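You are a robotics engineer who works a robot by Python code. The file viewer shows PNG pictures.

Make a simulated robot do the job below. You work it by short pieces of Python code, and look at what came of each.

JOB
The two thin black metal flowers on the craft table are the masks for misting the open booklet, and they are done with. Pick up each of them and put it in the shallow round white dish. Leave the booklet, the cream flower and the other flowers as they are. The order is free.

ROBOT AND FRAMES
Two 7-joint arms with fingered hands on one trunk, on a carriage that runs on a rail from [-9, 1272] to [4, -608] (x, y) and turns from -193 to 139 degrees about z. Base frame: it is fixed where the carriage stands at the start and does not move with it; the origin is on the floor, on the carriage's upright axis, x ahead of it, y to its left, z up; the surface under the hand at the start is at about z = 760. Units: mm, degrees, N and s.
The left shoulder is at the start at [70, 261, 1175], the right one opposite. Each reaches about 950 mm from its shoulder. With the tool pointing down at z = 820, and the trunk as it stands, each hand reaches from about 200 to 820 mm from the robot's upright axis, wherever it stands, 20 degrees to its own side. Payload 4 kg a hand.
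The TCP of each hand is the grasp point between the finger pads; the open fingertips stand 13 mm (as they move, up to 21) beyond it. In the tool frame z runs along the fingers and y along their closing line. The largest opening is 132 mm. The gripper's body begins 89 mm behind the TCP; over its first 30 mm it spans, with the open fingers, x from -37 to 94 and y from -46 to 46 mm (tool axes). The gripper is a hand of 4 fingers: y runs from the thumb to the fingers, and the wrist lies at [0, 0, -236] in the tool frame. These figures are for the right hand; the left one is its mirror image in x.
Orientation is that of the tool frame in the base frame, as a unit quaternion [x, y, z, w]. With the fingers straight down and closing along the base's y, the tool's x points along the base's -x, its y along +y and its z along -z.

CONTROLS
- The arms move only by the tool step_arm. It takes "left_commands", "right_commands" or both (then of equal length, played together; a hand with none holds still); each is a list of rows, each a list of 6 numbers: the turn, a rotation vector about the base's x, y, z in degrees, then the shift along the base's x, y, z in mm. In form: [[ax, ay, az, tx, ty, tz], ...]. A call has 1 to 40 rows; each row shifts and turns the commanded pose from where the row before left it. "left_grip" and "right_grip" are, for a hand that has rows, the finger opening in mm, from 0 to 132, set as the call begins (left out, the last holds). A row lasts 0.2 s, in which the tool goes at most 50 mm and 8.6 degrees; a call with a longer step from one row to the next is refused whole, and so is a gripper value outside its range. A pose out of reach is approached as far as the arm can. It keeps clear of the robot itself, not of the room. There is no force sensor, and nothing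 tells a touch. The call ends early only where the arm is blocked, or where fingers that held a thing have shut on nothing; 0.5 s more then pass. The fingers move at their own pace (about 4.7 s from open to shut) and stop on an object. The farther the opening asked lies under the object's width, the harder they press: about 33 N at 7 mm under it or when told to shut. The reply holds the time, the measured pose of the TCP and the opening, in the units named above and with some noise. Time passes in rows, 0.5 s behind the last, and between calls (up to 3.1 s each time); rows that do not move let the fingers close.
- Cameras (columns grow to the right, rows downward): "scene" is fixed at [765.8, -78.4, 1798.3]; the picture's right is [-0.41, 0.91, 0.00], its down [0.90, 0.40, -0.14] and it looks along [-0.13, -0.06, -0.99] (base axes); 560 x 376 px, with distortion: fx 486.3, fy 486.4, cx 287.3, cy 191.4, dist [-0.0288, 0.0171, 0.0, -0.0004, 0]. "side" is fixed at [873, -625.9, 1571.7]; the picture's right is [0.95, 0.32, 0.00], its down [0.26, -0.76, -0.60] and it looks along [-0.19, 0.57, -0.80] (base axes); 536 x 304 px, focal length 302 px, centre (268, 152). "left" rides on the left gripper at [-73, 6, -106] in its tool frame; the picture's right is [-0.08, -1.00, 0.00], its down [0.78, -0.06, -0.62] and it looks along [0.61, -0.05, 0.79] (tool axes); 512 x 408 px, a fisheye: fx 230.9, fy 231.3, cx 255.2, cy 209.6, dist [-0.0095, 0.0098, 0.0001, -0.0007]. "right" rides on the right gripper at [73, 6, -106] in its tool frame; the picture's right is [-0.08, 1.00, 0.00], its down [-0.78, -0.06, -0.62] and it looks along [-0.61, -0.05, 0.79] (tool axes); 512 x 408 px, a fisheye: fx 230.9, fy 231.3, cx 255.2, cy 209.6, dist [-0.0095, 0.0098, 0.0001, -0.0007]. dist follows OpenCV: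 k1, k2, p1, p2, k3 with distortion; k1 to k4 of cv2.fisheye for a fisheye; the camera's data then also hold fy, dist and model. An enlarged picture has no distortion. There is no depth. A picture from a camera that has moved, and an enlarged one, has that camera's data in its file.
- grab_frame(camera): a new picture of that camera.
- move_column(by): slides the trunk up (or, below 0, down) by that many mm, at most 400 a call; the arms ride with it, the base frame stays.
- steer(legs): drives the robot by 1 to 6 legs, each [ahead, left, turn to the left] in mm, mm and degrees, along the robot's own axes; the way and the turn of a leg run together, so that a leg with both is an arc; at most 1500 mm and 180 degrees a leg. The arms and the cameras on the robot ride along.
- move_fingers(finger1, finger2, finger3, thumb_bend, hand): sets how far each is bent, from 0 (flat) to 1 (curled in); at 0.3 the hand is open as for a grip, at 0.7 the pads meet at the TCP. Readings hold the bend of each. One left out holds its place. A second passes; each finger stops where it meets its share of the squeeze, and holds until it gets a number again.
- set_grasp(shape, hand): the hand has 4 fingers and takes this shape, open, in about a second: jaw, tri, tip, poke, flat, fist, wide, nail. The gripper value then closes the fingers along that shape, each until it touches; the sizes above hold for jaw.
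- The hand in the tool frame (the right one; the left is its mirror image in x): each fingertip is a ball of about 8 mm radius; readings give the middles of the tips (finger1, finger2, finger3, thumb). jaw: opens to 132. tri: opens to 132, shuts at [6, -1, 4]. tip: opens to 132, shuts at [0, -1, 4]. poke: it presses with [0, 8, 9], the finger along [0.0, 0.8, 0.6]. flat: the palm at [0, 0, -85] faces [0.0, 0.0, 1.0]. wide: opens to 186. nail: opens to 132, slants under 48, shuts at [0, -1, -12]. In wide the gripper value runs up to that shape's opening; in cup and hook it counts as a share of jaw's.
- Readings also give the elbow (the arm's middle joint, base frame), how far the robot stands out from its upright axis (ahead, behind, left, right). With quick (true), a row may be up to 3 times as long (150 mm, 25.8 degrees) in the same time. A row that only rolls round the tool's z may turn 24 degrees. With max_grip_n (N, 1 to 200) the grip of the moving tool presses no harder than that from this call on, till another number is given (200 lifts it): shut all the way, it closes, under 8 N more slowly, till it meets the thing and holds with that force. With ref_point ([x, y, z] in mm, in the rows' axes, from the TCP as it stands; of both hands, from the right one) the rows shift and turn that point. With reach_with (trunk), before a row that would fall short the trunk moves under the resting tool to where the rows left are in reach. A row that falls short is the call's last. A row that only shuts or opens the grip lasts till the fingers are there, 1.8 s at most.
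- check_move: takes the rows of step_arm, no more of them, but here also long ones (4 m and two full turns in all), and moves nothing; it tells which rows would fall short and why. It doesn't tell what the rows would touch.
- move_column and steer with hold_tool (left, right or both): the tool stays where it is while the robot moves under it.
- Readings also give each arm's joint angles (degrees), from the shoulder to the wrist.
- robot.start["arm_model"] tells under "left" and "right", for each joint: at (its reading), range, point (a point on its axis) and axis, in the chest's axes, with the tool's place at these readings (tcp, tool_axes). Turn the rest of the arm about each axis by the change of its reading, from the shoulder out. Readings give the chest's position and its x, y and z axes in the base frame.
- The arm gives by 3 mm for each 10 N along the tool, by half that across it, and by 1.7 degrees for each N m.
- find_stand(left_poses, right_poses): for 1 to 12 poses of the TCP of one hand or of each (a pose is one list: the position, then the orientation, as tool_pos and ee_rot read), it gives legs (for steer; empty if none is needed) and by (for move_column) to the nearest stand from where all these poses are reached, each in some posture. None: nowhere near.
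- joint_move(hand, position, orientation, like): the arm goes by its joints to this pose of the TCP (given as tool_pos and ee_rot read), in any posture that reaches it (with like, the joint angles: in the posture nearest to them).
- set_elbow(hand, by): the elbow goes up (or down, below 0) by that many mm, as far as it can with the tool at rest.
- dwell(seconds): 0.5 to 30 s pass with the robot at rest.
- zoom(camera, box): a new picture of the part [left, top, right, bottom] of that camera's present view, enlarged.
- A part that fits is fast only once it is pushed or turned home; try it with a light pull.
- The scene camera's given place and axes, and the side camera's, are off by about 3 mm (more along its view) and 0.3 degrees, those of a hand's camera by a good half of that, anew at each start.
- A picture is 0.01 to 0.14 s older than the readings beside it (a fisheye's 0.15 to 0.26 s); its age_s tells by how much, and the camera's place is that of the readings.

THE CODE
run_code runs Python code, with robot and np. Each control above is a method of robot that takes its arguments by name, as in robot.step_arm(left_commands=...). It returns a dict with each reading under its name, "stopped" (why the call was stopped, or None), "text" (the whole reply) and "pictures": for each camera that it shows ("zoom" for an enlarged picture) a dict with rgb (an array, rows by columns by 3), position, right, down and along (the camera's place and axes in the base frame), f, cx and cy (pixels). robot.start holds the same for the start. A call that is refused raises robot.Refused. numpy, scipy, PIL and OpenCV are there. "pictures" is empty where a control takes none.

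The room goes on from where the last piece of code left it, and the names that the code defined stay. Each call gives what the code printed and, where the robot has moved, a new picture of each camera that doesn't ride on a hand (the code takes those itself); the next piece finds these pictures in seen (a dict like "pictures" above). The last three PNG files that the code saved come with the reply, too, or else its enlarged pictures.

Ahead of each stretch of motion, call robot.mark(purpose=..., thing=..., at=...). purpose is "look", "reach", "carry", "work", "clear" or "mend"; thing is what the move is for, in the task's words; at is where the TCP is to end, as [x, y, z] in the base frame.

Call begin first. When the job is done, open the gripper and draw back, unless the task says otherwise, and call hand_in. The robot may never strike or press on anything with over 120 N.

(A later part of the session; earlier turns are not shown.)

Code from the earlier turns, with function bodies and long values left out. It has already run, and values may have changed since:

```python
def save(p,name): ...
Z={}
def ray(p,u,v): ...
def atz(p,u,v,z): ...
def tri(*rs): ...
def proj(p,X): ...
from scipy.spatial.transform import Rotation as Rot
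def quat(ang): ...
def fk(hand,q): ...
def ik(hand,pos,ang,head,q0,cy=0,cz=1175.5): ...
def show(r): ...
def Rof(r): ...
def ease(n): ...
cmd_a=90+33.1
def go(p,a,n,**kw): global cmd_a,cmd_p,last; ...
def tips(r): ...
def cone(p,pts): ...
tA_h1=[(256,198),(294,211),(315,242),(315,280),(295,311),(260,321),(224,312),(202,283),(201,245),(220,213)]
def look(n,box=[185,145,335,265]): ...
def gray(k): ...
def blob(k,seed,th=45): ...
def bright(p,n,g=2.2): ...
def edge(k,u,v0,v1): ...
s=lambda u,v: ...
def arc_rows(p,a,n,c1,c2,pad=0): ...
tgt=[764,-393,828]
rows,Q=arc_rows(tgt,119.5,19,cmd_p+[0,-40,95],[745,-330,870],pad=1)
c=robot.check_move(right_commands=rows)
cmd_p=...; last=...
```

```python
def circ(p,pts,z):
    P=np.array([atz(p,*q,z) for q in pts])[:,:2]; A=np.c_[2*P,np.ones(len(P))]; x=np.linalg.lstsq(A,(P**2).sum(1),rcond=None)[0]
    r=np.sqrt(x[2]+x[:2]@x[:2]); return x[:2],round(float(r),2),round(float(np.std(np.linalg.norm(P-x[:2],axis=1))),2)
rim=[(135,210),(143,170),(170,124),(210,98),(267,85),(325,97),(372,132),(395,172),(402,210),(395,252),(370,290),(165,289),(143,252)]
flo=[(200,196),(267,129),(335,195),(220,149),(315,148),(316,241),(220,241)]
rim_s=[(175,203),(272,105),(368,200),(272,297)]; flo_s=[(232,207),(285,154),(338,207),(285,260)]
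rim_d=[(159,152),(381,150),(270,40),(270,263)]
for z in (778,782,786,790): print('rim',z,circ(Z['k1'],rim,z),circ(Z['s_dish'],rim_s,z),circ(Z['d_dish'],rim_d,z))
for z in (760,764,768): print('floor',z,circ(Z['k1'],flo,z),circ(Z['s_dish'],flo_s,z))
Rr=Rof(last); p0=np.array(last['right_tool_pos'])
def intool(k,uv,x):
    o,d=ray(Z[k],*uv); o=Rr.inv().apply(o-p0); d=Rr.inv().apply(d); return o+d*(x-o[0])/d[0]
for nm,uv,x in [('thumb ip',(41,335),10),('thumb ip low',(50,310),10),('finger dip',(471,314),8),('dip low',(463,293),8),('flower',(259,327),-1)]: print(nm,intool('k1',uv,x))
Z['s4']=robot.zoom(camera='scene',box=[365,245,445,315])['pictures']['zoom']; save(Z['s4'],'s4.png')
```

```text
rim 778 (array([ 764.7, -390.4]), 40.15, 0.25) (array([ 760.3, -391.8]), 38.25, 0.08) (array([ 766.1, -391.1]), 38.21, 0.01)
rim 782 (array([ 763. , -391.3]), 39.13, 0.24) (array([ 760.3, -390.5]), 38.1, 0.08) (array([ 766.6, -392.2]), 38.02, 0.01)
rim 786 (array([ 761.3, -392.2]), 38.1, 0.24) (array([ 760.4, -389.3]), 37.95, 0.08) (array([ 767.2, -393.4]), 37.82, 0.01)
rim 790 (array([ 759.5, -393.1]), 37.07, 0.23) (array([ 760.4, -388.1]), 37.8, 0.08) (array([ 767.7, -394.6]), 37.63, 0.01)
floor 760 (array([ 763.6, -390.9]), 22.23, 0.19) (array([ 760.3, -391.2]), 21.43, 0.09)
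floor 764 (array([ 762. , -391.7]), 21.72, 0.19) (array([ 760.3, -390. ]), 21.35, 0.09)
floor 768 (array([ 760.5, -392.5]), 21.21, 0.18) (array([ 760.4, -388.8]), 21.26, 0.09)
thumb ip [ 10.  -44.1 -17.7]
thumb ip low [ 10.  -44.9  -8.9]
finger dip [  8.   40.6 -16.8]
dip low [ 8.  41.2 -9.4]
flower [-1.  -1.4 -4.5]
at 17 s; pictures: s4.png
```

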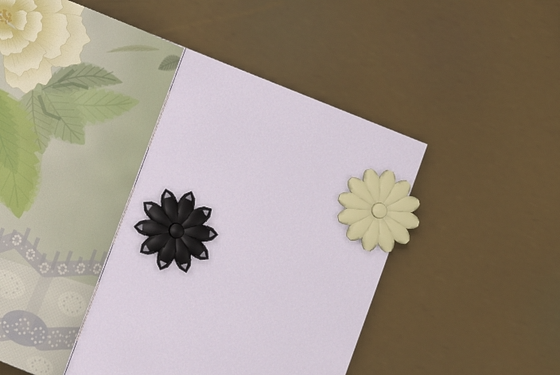

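```python
r=go([761,-391.6,784.5],119.5,6)
look('k2',[155,120,355,290])
robot.mark(purpose='clear',thing='first black metal flower',at=[760,-392,784])
last=robot.step_arm(right_commands=[[0]*6],right_grip=32); show(last)
look('k3',[155,120,355,290])
```

```text
t 19.1 stopped None
  right_tool_pos [760.3, -393.2, 783.6]
  right_ee_rot [-0.254, 0.967, -0.003, -0.002]
  right_width 22.3
  right_bend [0.13, 0.7, 0.13, 0.5]
  right_fingertips [[23.3, 90.0, -2.3], [0.7, 18.2, -11.4], [-22.7, 90.2, -2.0], [0.5, -24.0, -12.3]]
  right_joint angles [39.4, 82.2, -58.7, 57.2, -84.9, 70.8, 65.9]
  right_elbow [453.1, -451.2, 1124.5]
  robot x, y, heading [1.8, 1.8, 33.1]
  chest position [0.7, -0.0, 1176.2]
{'position': [695.2, -423.3, 890.8], 'right': [-0.4244, 0.9055, -0.0042], 'down': [0.7128, 0.337, 0.6152], 'along': [0.5585, 0.258, -0.7884], 'f': 521.4, 'cx': 256.4, 'cy': 268.8, 'age_s': 0.197}
t 20.3 stopped None
  right_tool_pos [760.5, -393.3, 783.9]
  right_ee_rot [-0.254, 0.967, -0.003, -0.001]
  right_width 31.3
  right_bend [0.05, 0.65, 0.05, 0.5]
  right_fingertips [[23.1, 98.3, -7.9], [0.8, 23.8, -11.0], [-23.1, 98.7, -7.7], [0.1, -26.5, -12.2]]
  right_joint angles [39.4, 82.3, -58.7, 57.2, -84.9, 70.8, 65.9]
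  right_elbow [453.1, -451.2, 1124.5]
  robot x, y, heading [1.8, 1.8, 33.1]
  chest position [0.7, -0.0, 1176.2]
{'position': [695.2, -423.4, 891.1], 'right': [-0.4242, 0.9056, -0.0044], 'down': [0.7125, 0.3368, 0.6157], 'along': [0.559, 0.258, -0.788], 'f': 521.4, 'cx': 256.4, 'cy': 268.8, 'age_s': 0.176}
at 20 s; pictures: scene, side, k2.png, k3.png
```

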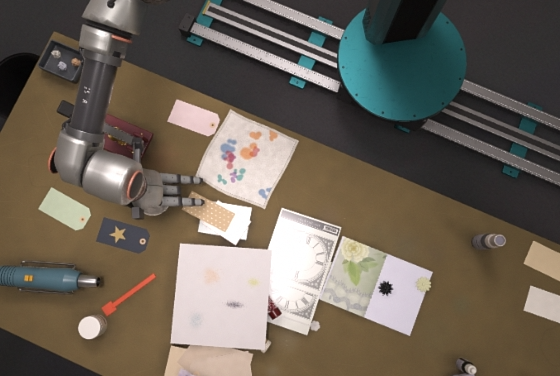

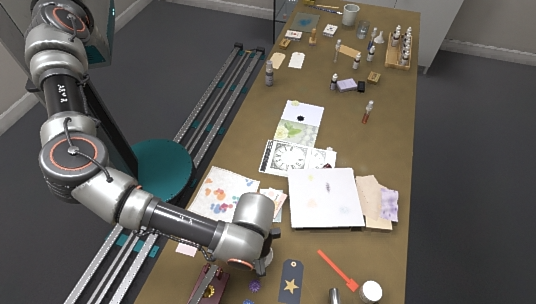

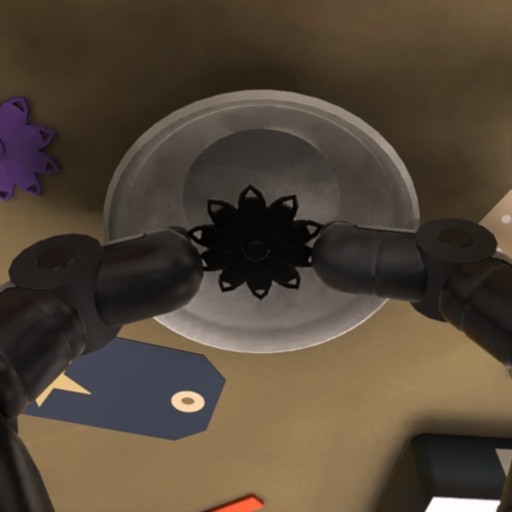

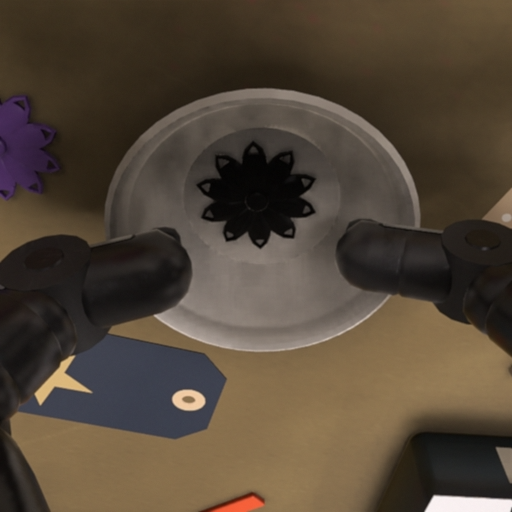

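```python
tB=[s(*q) for q in [(265,778),(354,794),(418,855),(435,938),(401,1009),(329,1045),(246,1030),(181,973),(158,891),(190,815)]]
P=np.array([atz(Z['h1'],*t,764) for t in tB]); cB=P.mean(0); ang=np.degrees(np.arctan2(*(P-cB)[:,1::-1].T)); print(cB,ang,np.mod(ang+18,36).mean()+144)
cA=np.array([atz(Z['h1'],*t,764) for t in tA_h1]).mean(0)
print(cB-cA, atz(Z['s_fl2'],175,257,765)-atz(Z['s_fl2'],331,119,765), atz(Z['h6'],41,379,765.5)-atz(Z['h6'],249,245,765.5))
aB=float(np.mod(ang+18,36).mean()+144)
pB=np.array([690.8,153.8,0])+(cB-cA); tgt=[pB[0],pB[1],774]
rows,Q=arc_rows(tgt,aB,20,cmd_p+[0,5,125],[pB[0],pB[1]-5,895],pad=1)
print(aB,Q, np.linalg.norm(np.diff(Q,axis=0),axis=1).max())
c=robot.check_move(right_commands=rows); print(c['text'])
if 'every row is in reach' in c['text'] and 155<aB<170:
    robot.mark(purpose='reach',thing='second black metal flower',at=[float(pB[0]),float(pB[1]),759])
    last=robot.step_arm(right_commands=rows,right_grip=43); cmd_p=np.array(tgt,float); cmd_a=aB; show(last)
    look('m1')
```

```text
[737.  133.2 764. ] [-143.6  180.   144.8  108.7   72.7   36.4    0.5  -35.4  -71.5 -107.8] 162.49244868600204
[ 47.  -22.9   0. ] [ 46.8 -22.5   0. ] [ 46.5 -22.8   0. ]
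162.49244868600204 [[ 761.  -391.6  784.5]
 [ 761.  -391.2  788.8]
 [ 760.9 -387.9  800.5]
 [ 760.4 -377.2  816.5]
 [ 759.5 -357.2  832.2]
 [ 758.3 -329.5  845.6]
 [ 756.8 -295.8  856.1]
 [ 755.1 -257.8  863.8]
 [ 753.3 -216.7  868.9]
 [ 751.3 -173.6  871.4]
 [ 749.4 -129.5  871.5]
 [ 747.4  -85.4  869.2]
 [ 745.5  -42.5  864.5]
 [ 743.7   -1.6  857.4]
 [ 742.    36.   848. ]
 [ 740.5   69.2  836.2]
 [ 739.3   96.5  822. ]
 [ 738.4  116.3  805.9]
 [ 738.   127.1  790. ]
 [ 737.8  130.5  778.3]
 [ 737.8  130.9  774. ]] 44.13993799246571
every row is in reach
right fingertips at the last pose, as now bent (base frame): [[637.0, 139.0, 781.0], [714.0, 138.0, 784.0], [651.0, 183.0, 781.0], [762.0, 123.0, 785.0]]
t 24.8 stopped None
  right_tool_pos [737.8, 130.1, 772.0]
  right_ee_rot [-0.59, 0.808, -0.002, 0.001]
  right_width 41.3
  right_bend [0.02, 0.61, 0.01, 0.42]
  right_fingertips [[23.1, 101.2, -10.8], [0.0, 29.1, -11.4], [-23.3, 103.4, -11.9], [-0.9, -30.4, -12.6]]
  right_joint angles [65.0, 29.2, -63.2, 49.3, -115.4, 85.9, 66.7]
  right_elbow [549.5, -140.3, 1046.1]
  robot x, y, heading [1.8, 1.8, 33.1]
  chest position [0.7, 0.4, 1175.9]
{'position': [711.4, 62.0, 878.9], 'right': [-0.9259, 0.3779, -0.0022], 'down': [0.2959, 0.7285, 0.618], 'along': [0.235, 0.5716, -0.7862], 'f': 738.2, 'cx': 238.1, 'cy': 272.3, 'age_s': 0.178}
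at 25 s; pictures: scene, side, m1.png
```

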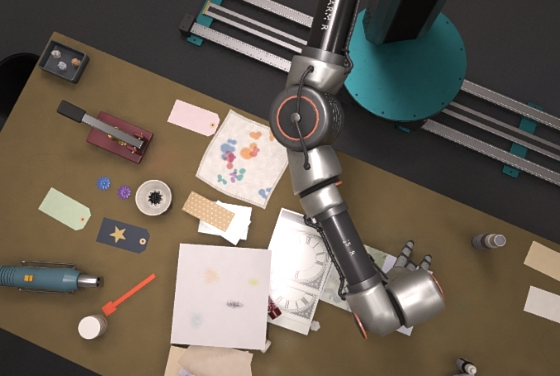

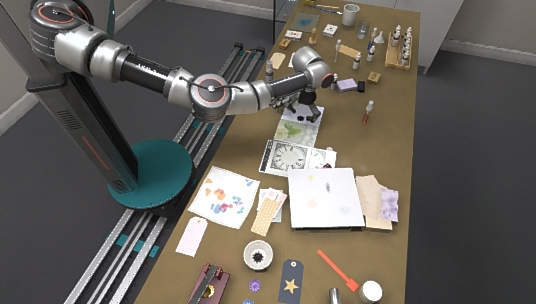

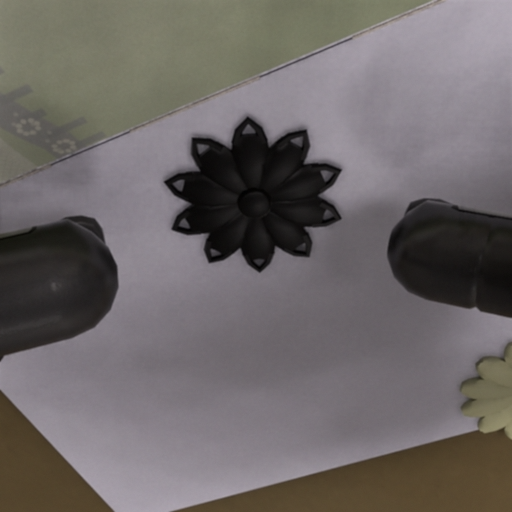

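```python
tm=[(248,116),(307,128),(342,170),(342,218),(310,257),(260,272),(209,263),(171,229),(164,182),(191,137)]
Rr=Rof(last); p0=np.array(last['right_tool_pos'])
for z in (762,764,766):
    P=np.array([atz(Z['m1'],*t,z) for t in tm]); c=P.mean(0); print(z,c,round(np.linalg.norm(P-c,axis=1).mean(),2),Rr.inv().apply(c-p0))
print('first',Rot.from_quat([-0.254,0.967,-0.002,0]).inv().apply(np.array([689.4,155.7,764])-[689.3,153.9,759.1]))
```

```text
762 [737.  132.3 762. ] 17.24 [-1.8  1.4 10. ]
764 [736.6 131.1 764. ] 16.95 [-0.6  1.5  8. ]
766 [736.2 129.9 766. ] 16.65 [0.7 1.5 6. ]
first [-1.   1.5 -4.9]
at 25 s; pictures: none, as the robot has not moved
```

```python
last=robot.step_arm(right_commands=[[0,0,0,0,0,-5],[0,0,0,0,0,-5.5],[0,0,0,0,0,-3],[0,0,0,0,0,-1.3],[0]*6]); cmd_p=cmd_p+[0,0,-14.8]; show(last)
look('m2'); print(edge('m1',430,190,212),edge('m1',75,208,228),edge('m2',430,190,212),edge('m2',75,208,228),blob('m2',(250,240)))
```

```text
t 25.9 stopped None
  right_tool_pos [736.7, 130.8, 758.5]
  right_ee_rot [-0.59, 0.807, -0.001, 0.001]
  right_width 42.0
  right_bend [0.02, 0.61, 0.01, 0.42]
  right_fingertips [[23.1, 101.2, -10.8], [-0.1, 28.8, -11.5], [-23.3, 103.4, -11.9], [-0.9, -30.4, -12.6]]
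  right_joint angles [64.2, 28.6, -63.4, 48.1, -115.7, 84.4, 66.2]
  right_elbow [546.8, -142.1, 1039.0]
  robot x, y, heading [1.8, 1.8, 33.1]
  chest position [0.3, 0.2, 1175.9]
{'position': [709.8, 62.3, 865.8], 'right': [-0.9262, 0.3769, -0.0027], 'down': [0.2946, 0.7282, 0.6188], 'along': [0.2352, 0.5724, -0.7856], 'f': 738.2, 'cx': 238.1, 'cy': 272.3, 'age_s': 0.191}
200.7 215.49 201.19 214.85 (array([250.3, 236. ]), array([  154,   154,   190,   161, 17891], dtype=int32))
at 26 s; pictures: scene, side, m2.png
```

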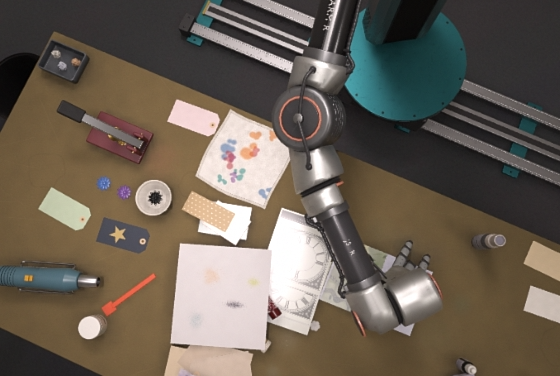

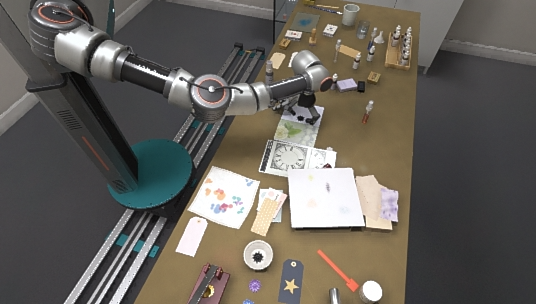

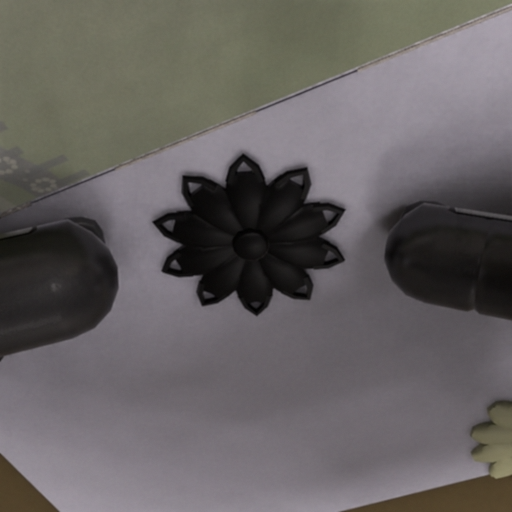

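```python
last=robot.step_arm(right_commands=[[0]*6],right_grip=0,max_grip_n=5); show(last)
look('m3')
if 19<last['right_width']<26:
    robot.mark(purpose='carry',thing='second black metal flower',at=[760,-392,784])
    last=robot.step_arm(right_commands=[[0]*6,[0,0,0,0,0,4]]+[[0,0,0,0,0,8]]*3); cmd_p=cmd_p+[0,0,28]; show(last)
    look('m4')
```

```text
t 27.6 stopped None
  right_tool_pos [737.0, 131.0, 759.1]
  right_ee_rot [-0.59, 0.808, 0.001, 0.001]
  right_width 22.8
  right_bend [0.07, 0.7, 0.07, 0.5]
  right_fingertips [[22.5, 96.3, -6.8], [0.1, 18.8, -10.9], [-23.6, 97.1, -7.3], [-0.3, -24.7, -12.2]]
  right_joint angles [64.2, 28.5, -63.3, 48.0, -115.5, 84.5, 66.1]
  right_elbow [545.5, -135.8, 1041.9]
  robot x, y, heading [1.8, 1.8, 33.1]
  chest position [-1.5, -1.3, 1176.7]
{'position': [709.2, 63.4, 866.2], 'right': [-0.9267, 0.3758, 0.0011], 'down': [0.2961, 0.7285, 0.6177], 'along': [0.2314, 0.5727, -0.7864], 'f': 738.2, 'cx': 238.1, 'cy': 272.3, 'age_s': 0.191}
t 29.2 stopped None
  right_tool_pos [737.6, 131.5, 787.1]
  right_ee_rot [-0.589, 0.808, -0.001, 0.001]
  right_width 22.5
  right_bend [0.18, 0.7, 0.12, 0.5]
  right_fingertips [[22.3, 85.9, -0.4], [0.1, 18.8, -10.9], [-23.8, 91.3, -2.8], [-0.1, -23.5, -11.5]]
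  right_joint angles [65.9, 29.8, -63.3, 50.8, -115.0, 87.2, 67.5]
  right_elbow [552.1, -141.6, 1053.6]
  robot x, y, heading [1.8, 1.8, 33.1]
  chest position [0.3, 1.1, 1176.6]
{'position': [709.3, 63.0, 891.7], 'right': [-0.9259, 0.3778, -0.0027], 'down': [0.2955, 0.7288, 0.6177], 'along': [0.2352, 0.5711, -0.7864], 'f': 738.2, 'cx': 238.1, 'cy': 272.3, 'age_s': 0.193}
at 29 s; pictures: scene, side, m3.png, m4.png
```

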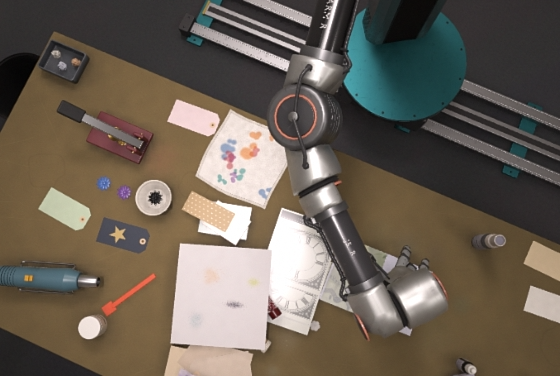

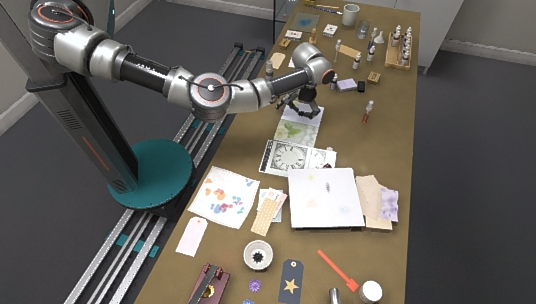

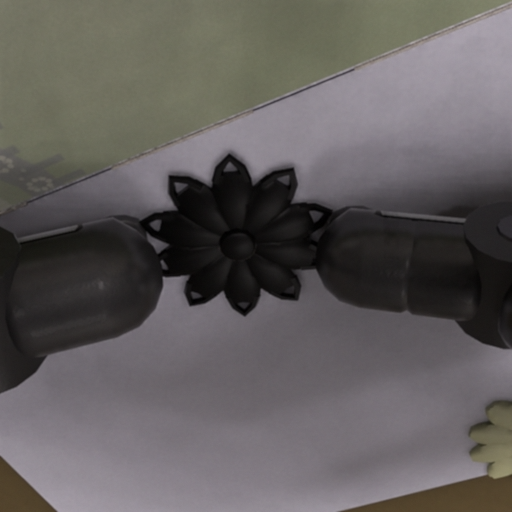

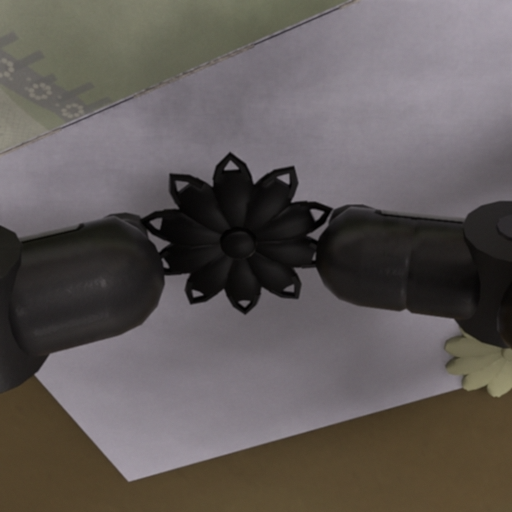

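```python
tgt=[761,-391.2,785]
rows,Q=arc_rows(tgt,119.5,21,cmd_p+[0,-30,105],[761,-391,905],pad=1)
print(Q, np.linalg.norm(np.diff(Q,axis=0),axis=1).max())
c=robot.check_move(right_commands=rows); print(c['text'])
if 'every row is in reach' in c['text']:
    last=robot.step_arm(right_commands=rows); cmd_p=np.array(tgt,float); cmd_a=119.5; show(last)
    look('k4',[155,120,355,290])
```

```text
[[ 737.8  130.9  787.2]
 [ 737.8  129.6  790.8]
 [ 738.   124.4  800.4]
 [ 738.3  112.6  813. ]
 [ 739.1   93.6  825.8]
 [ 740.1   68.4  837.5]
 [ 741.4   38.1  847.6]
 [ 742.9    3.8  855.9]
 [ 744.5  -33.6  862.4]
 [ 746.3  -73.1  867. ]
 [ 748.2 -114.   869.8]
 [ 750.1 -155.3  870.5]
 [ 751.9 -196.2  869.2]
 [ 753.8 -235.8  865.9]
 [ 755.5 -273.3  860.3]
 [ 757.1 -307.7  852.5]
 [ 758.5 -337.9  842.1]
 [ 759.7 -362.5  829.3]
 [ 760.5 -379.8  814.3]
 [ 760.9 -388.6  799.5]
 [ 761.  -391.   788.8]
 [ 761.  -391.2  785. ]] 41.34656604715355
every row is in reach
right fingertips at the last pose, as now bent (base frame): [[698.0, -327.0, 784.0], [752.0, -375.0, 795.0], [736.0, -300.0, 787.0], [772.0, -411.0, 796.0]]
t 34.4 stopped None
  right_tool_pos [759.7, -390.7, 785.4]
  right_ee_rot [-0.255, 0.967, 0.0, -0.001]
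  right_width 22.5
  right_bend [0.23, 0.7, 0.13, 0.5]
  right_fingertips [[23.5, 82.2, 1.6], [0.1, 18.8, -10.9], [-23.8, 91.3, -2.8], [-0.1, -23.5, -11.5]]
  right_joint angles [39.2, 82.3, -58.3, 57.2, -84.8, 71.0, 65.8]
  right_elbow [452.4, -454.0, 1126.7]
  robot x, y, heading [1.8, 1.8, 33.1]
  chest position [0.3, 1.2, 1176.6]
{'position': [694.1, -422.3, 891.6], 'right': [-0.4254, 0.9051, 0.0004], 'down': [0.7131, 0.3349, 0.6159], 'along': [0.5572, 0.2623, -0.7879], 'f': 521.4, 'cx': 256.4, 'cy': 268.8, 'age_s': 0.191}
at 34 s; pictures: scene, side, k4.png
```

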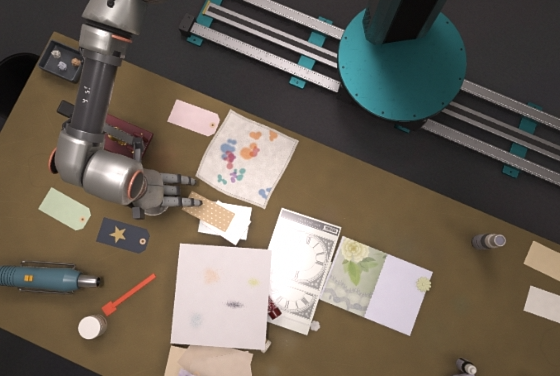

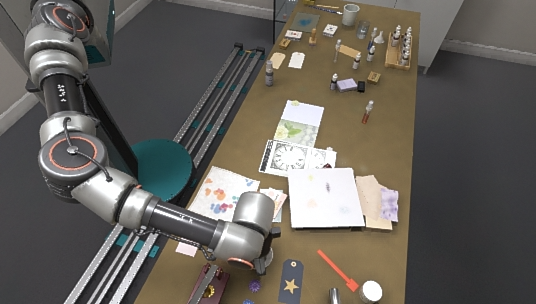

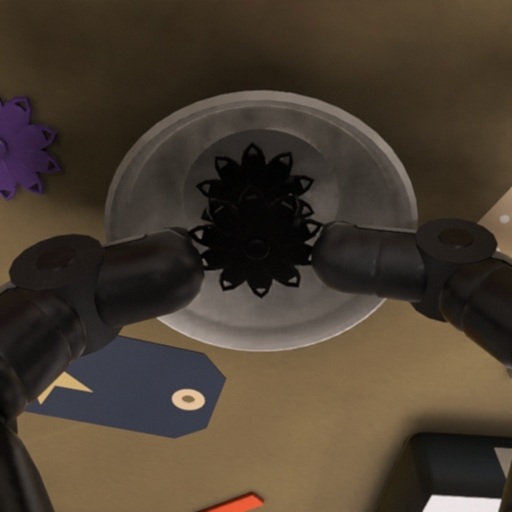

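```python
robot.mark(purpose='clear',thing='second black metal flower',at=[690,-300,930])
last=robot.step_arm(right_commands=[[0]*6],right_grip=32); show(last)
look('k5',[155,120,355,290]); bright(Z['k5'],'k5.png')
```

```text
t 35.7 stopped None
  right_tool_pos [759.6, -390.8, 785.2]
  right_ee_rot [-0.255, 0.967, 0.001, -0.001]
  right_width 31.4
  right_bend [0.02, 0.65, 0.01, 0.5]
  right_fingertips [[22.7, 102.3, -11.2], [-0.7, 23.7, -11.2], [-23.4, 102.0, -11.6], [-0.2, -25.2, -12.2]]
  right_joint angles [39.2, 82.2, -58.3, 57.2, -84.7, 71.0, 65.8]
  right_elbow [452.4, -454.0, 1126.7]
  robot x, y, heading [1.8, 1.8, 33.1]
  chest position [0.3, 1.1, 1176.6]
{'position': [694.0, -422.5, 891.5], 'right': [-0.4252, 0.9052, 0.0014], 'down': [0.7136, 0.3343, 0.6158], 'along': [0.5568, 0.2628, -0.788], 'f': 521.4, 'cx': 256.4, 'cy': 268.8, 'age_s': 0.187}
at 36 s; pictures: scene, side, k5.png
```

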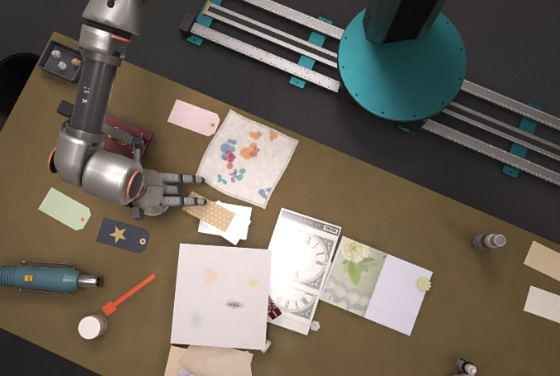

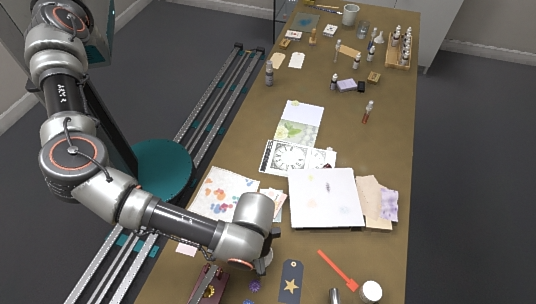

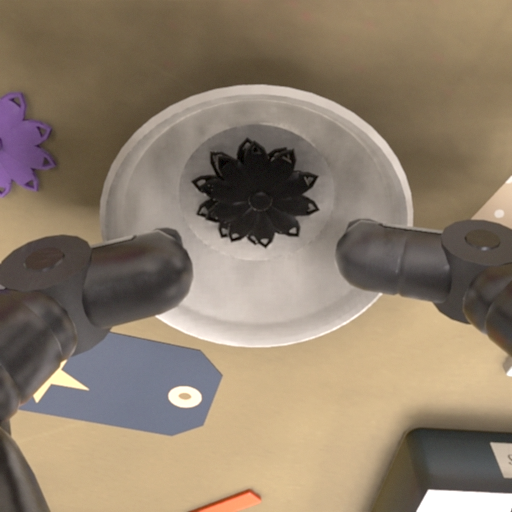

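```python
d=[[0,0,14],[0,0,24],[-4,6,28],[-10,16,26],[-16,26,20],[-18,30,14],[-18,30,9],[-14,24,5],[-8,14,3],[-3,5,1]]
rows=[[0,0,0]+[float(v) for v in q] for q in d]
c=robot.check_move(right_commands=rows); print(c['text'])
if 'every row is in reach' in c['text']:
    end=cmd_p+np.sum(d,0); robot.mark(purpose='clear',thing='second black metal flower',at=[float(v) for v in end])
    last=robot.step_arm(right_commands=rows,right_grip=90,max_grip_n=200); cmd_p=end; show(last)
Z['e1']=robot.zoom(camera='scene',box=[115,160,195,230])['pictures']['zoom']; save(Z['e1'],'e1.png')
Z['e2']=robot.zoom(camera='scene',box=[365,245,445,315])['pictures']['zoom']; save(Z['e2'],'e2.png')
Z['e3']=robot.zoom(camera='side',box=[228,235,288,275])['pictures']['zoom']; save(Z['e3'],'e3.png')
```

```text
every row is in reach
right fingertips at the last pose, as now bent (base frame): [[599.0, -162.0, 939.0], [658.0, -219.0, 939.0], [639.0, -140.0, 940.0], [682.0, -262.0, 940.0]]
t 38.0 stopped None
  right_tool_pos [668.8, -240.1, 928.8]
  right_ee_rot [-0.255, 0.967, -0.001, -0.001]
  right_width 89.7
  right_bend [0.0, 0.43, 0.0, 0.43]
  right_fingertips [[23.0, 102.7, -11.7], [0.0, 53.7, 5.1], [-23.4, 102.0, -11.6], [-0.5, -54.6, 4.7]]
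  right_joint angles [47.2, 89.2, -48.5, 95.3, -90.7, 88.9, 99.4]
  right_elbow [433.3, -473.8, 1170.8]
  robot x, y, heading [1.8, 1.8, 33.1]
  chest position [0.3, 1.2, 1176.6]
at 38 s; pictures: scene, side, e1.png, e2.png, e3.png
```

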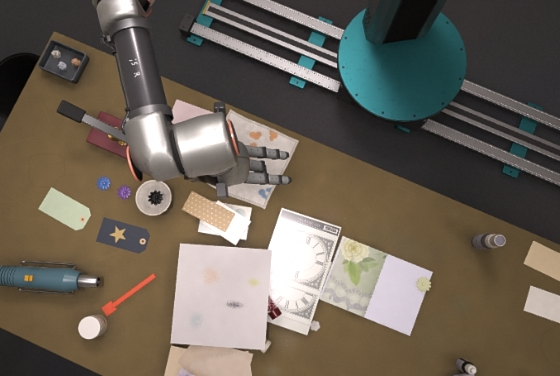

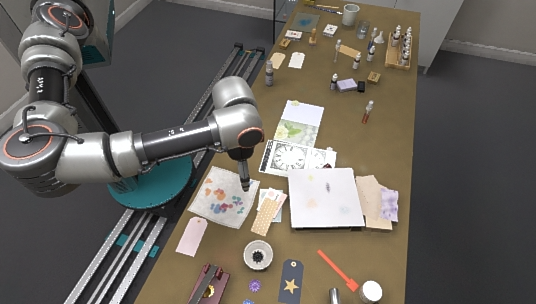

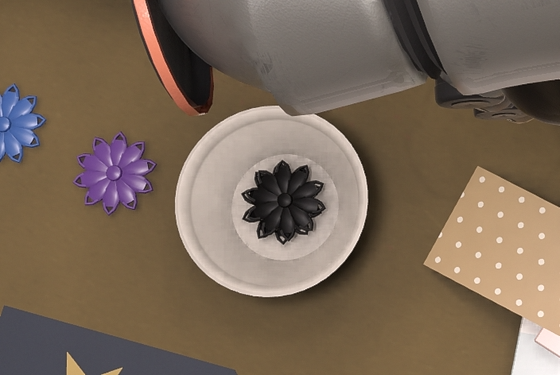

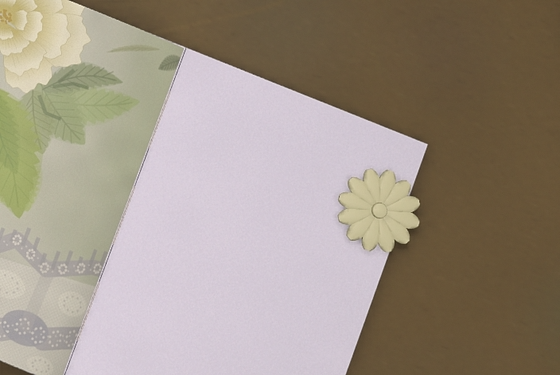

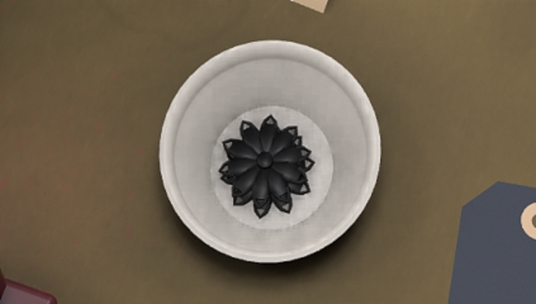

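Request:
hand_in()

```text
Handed in.
```

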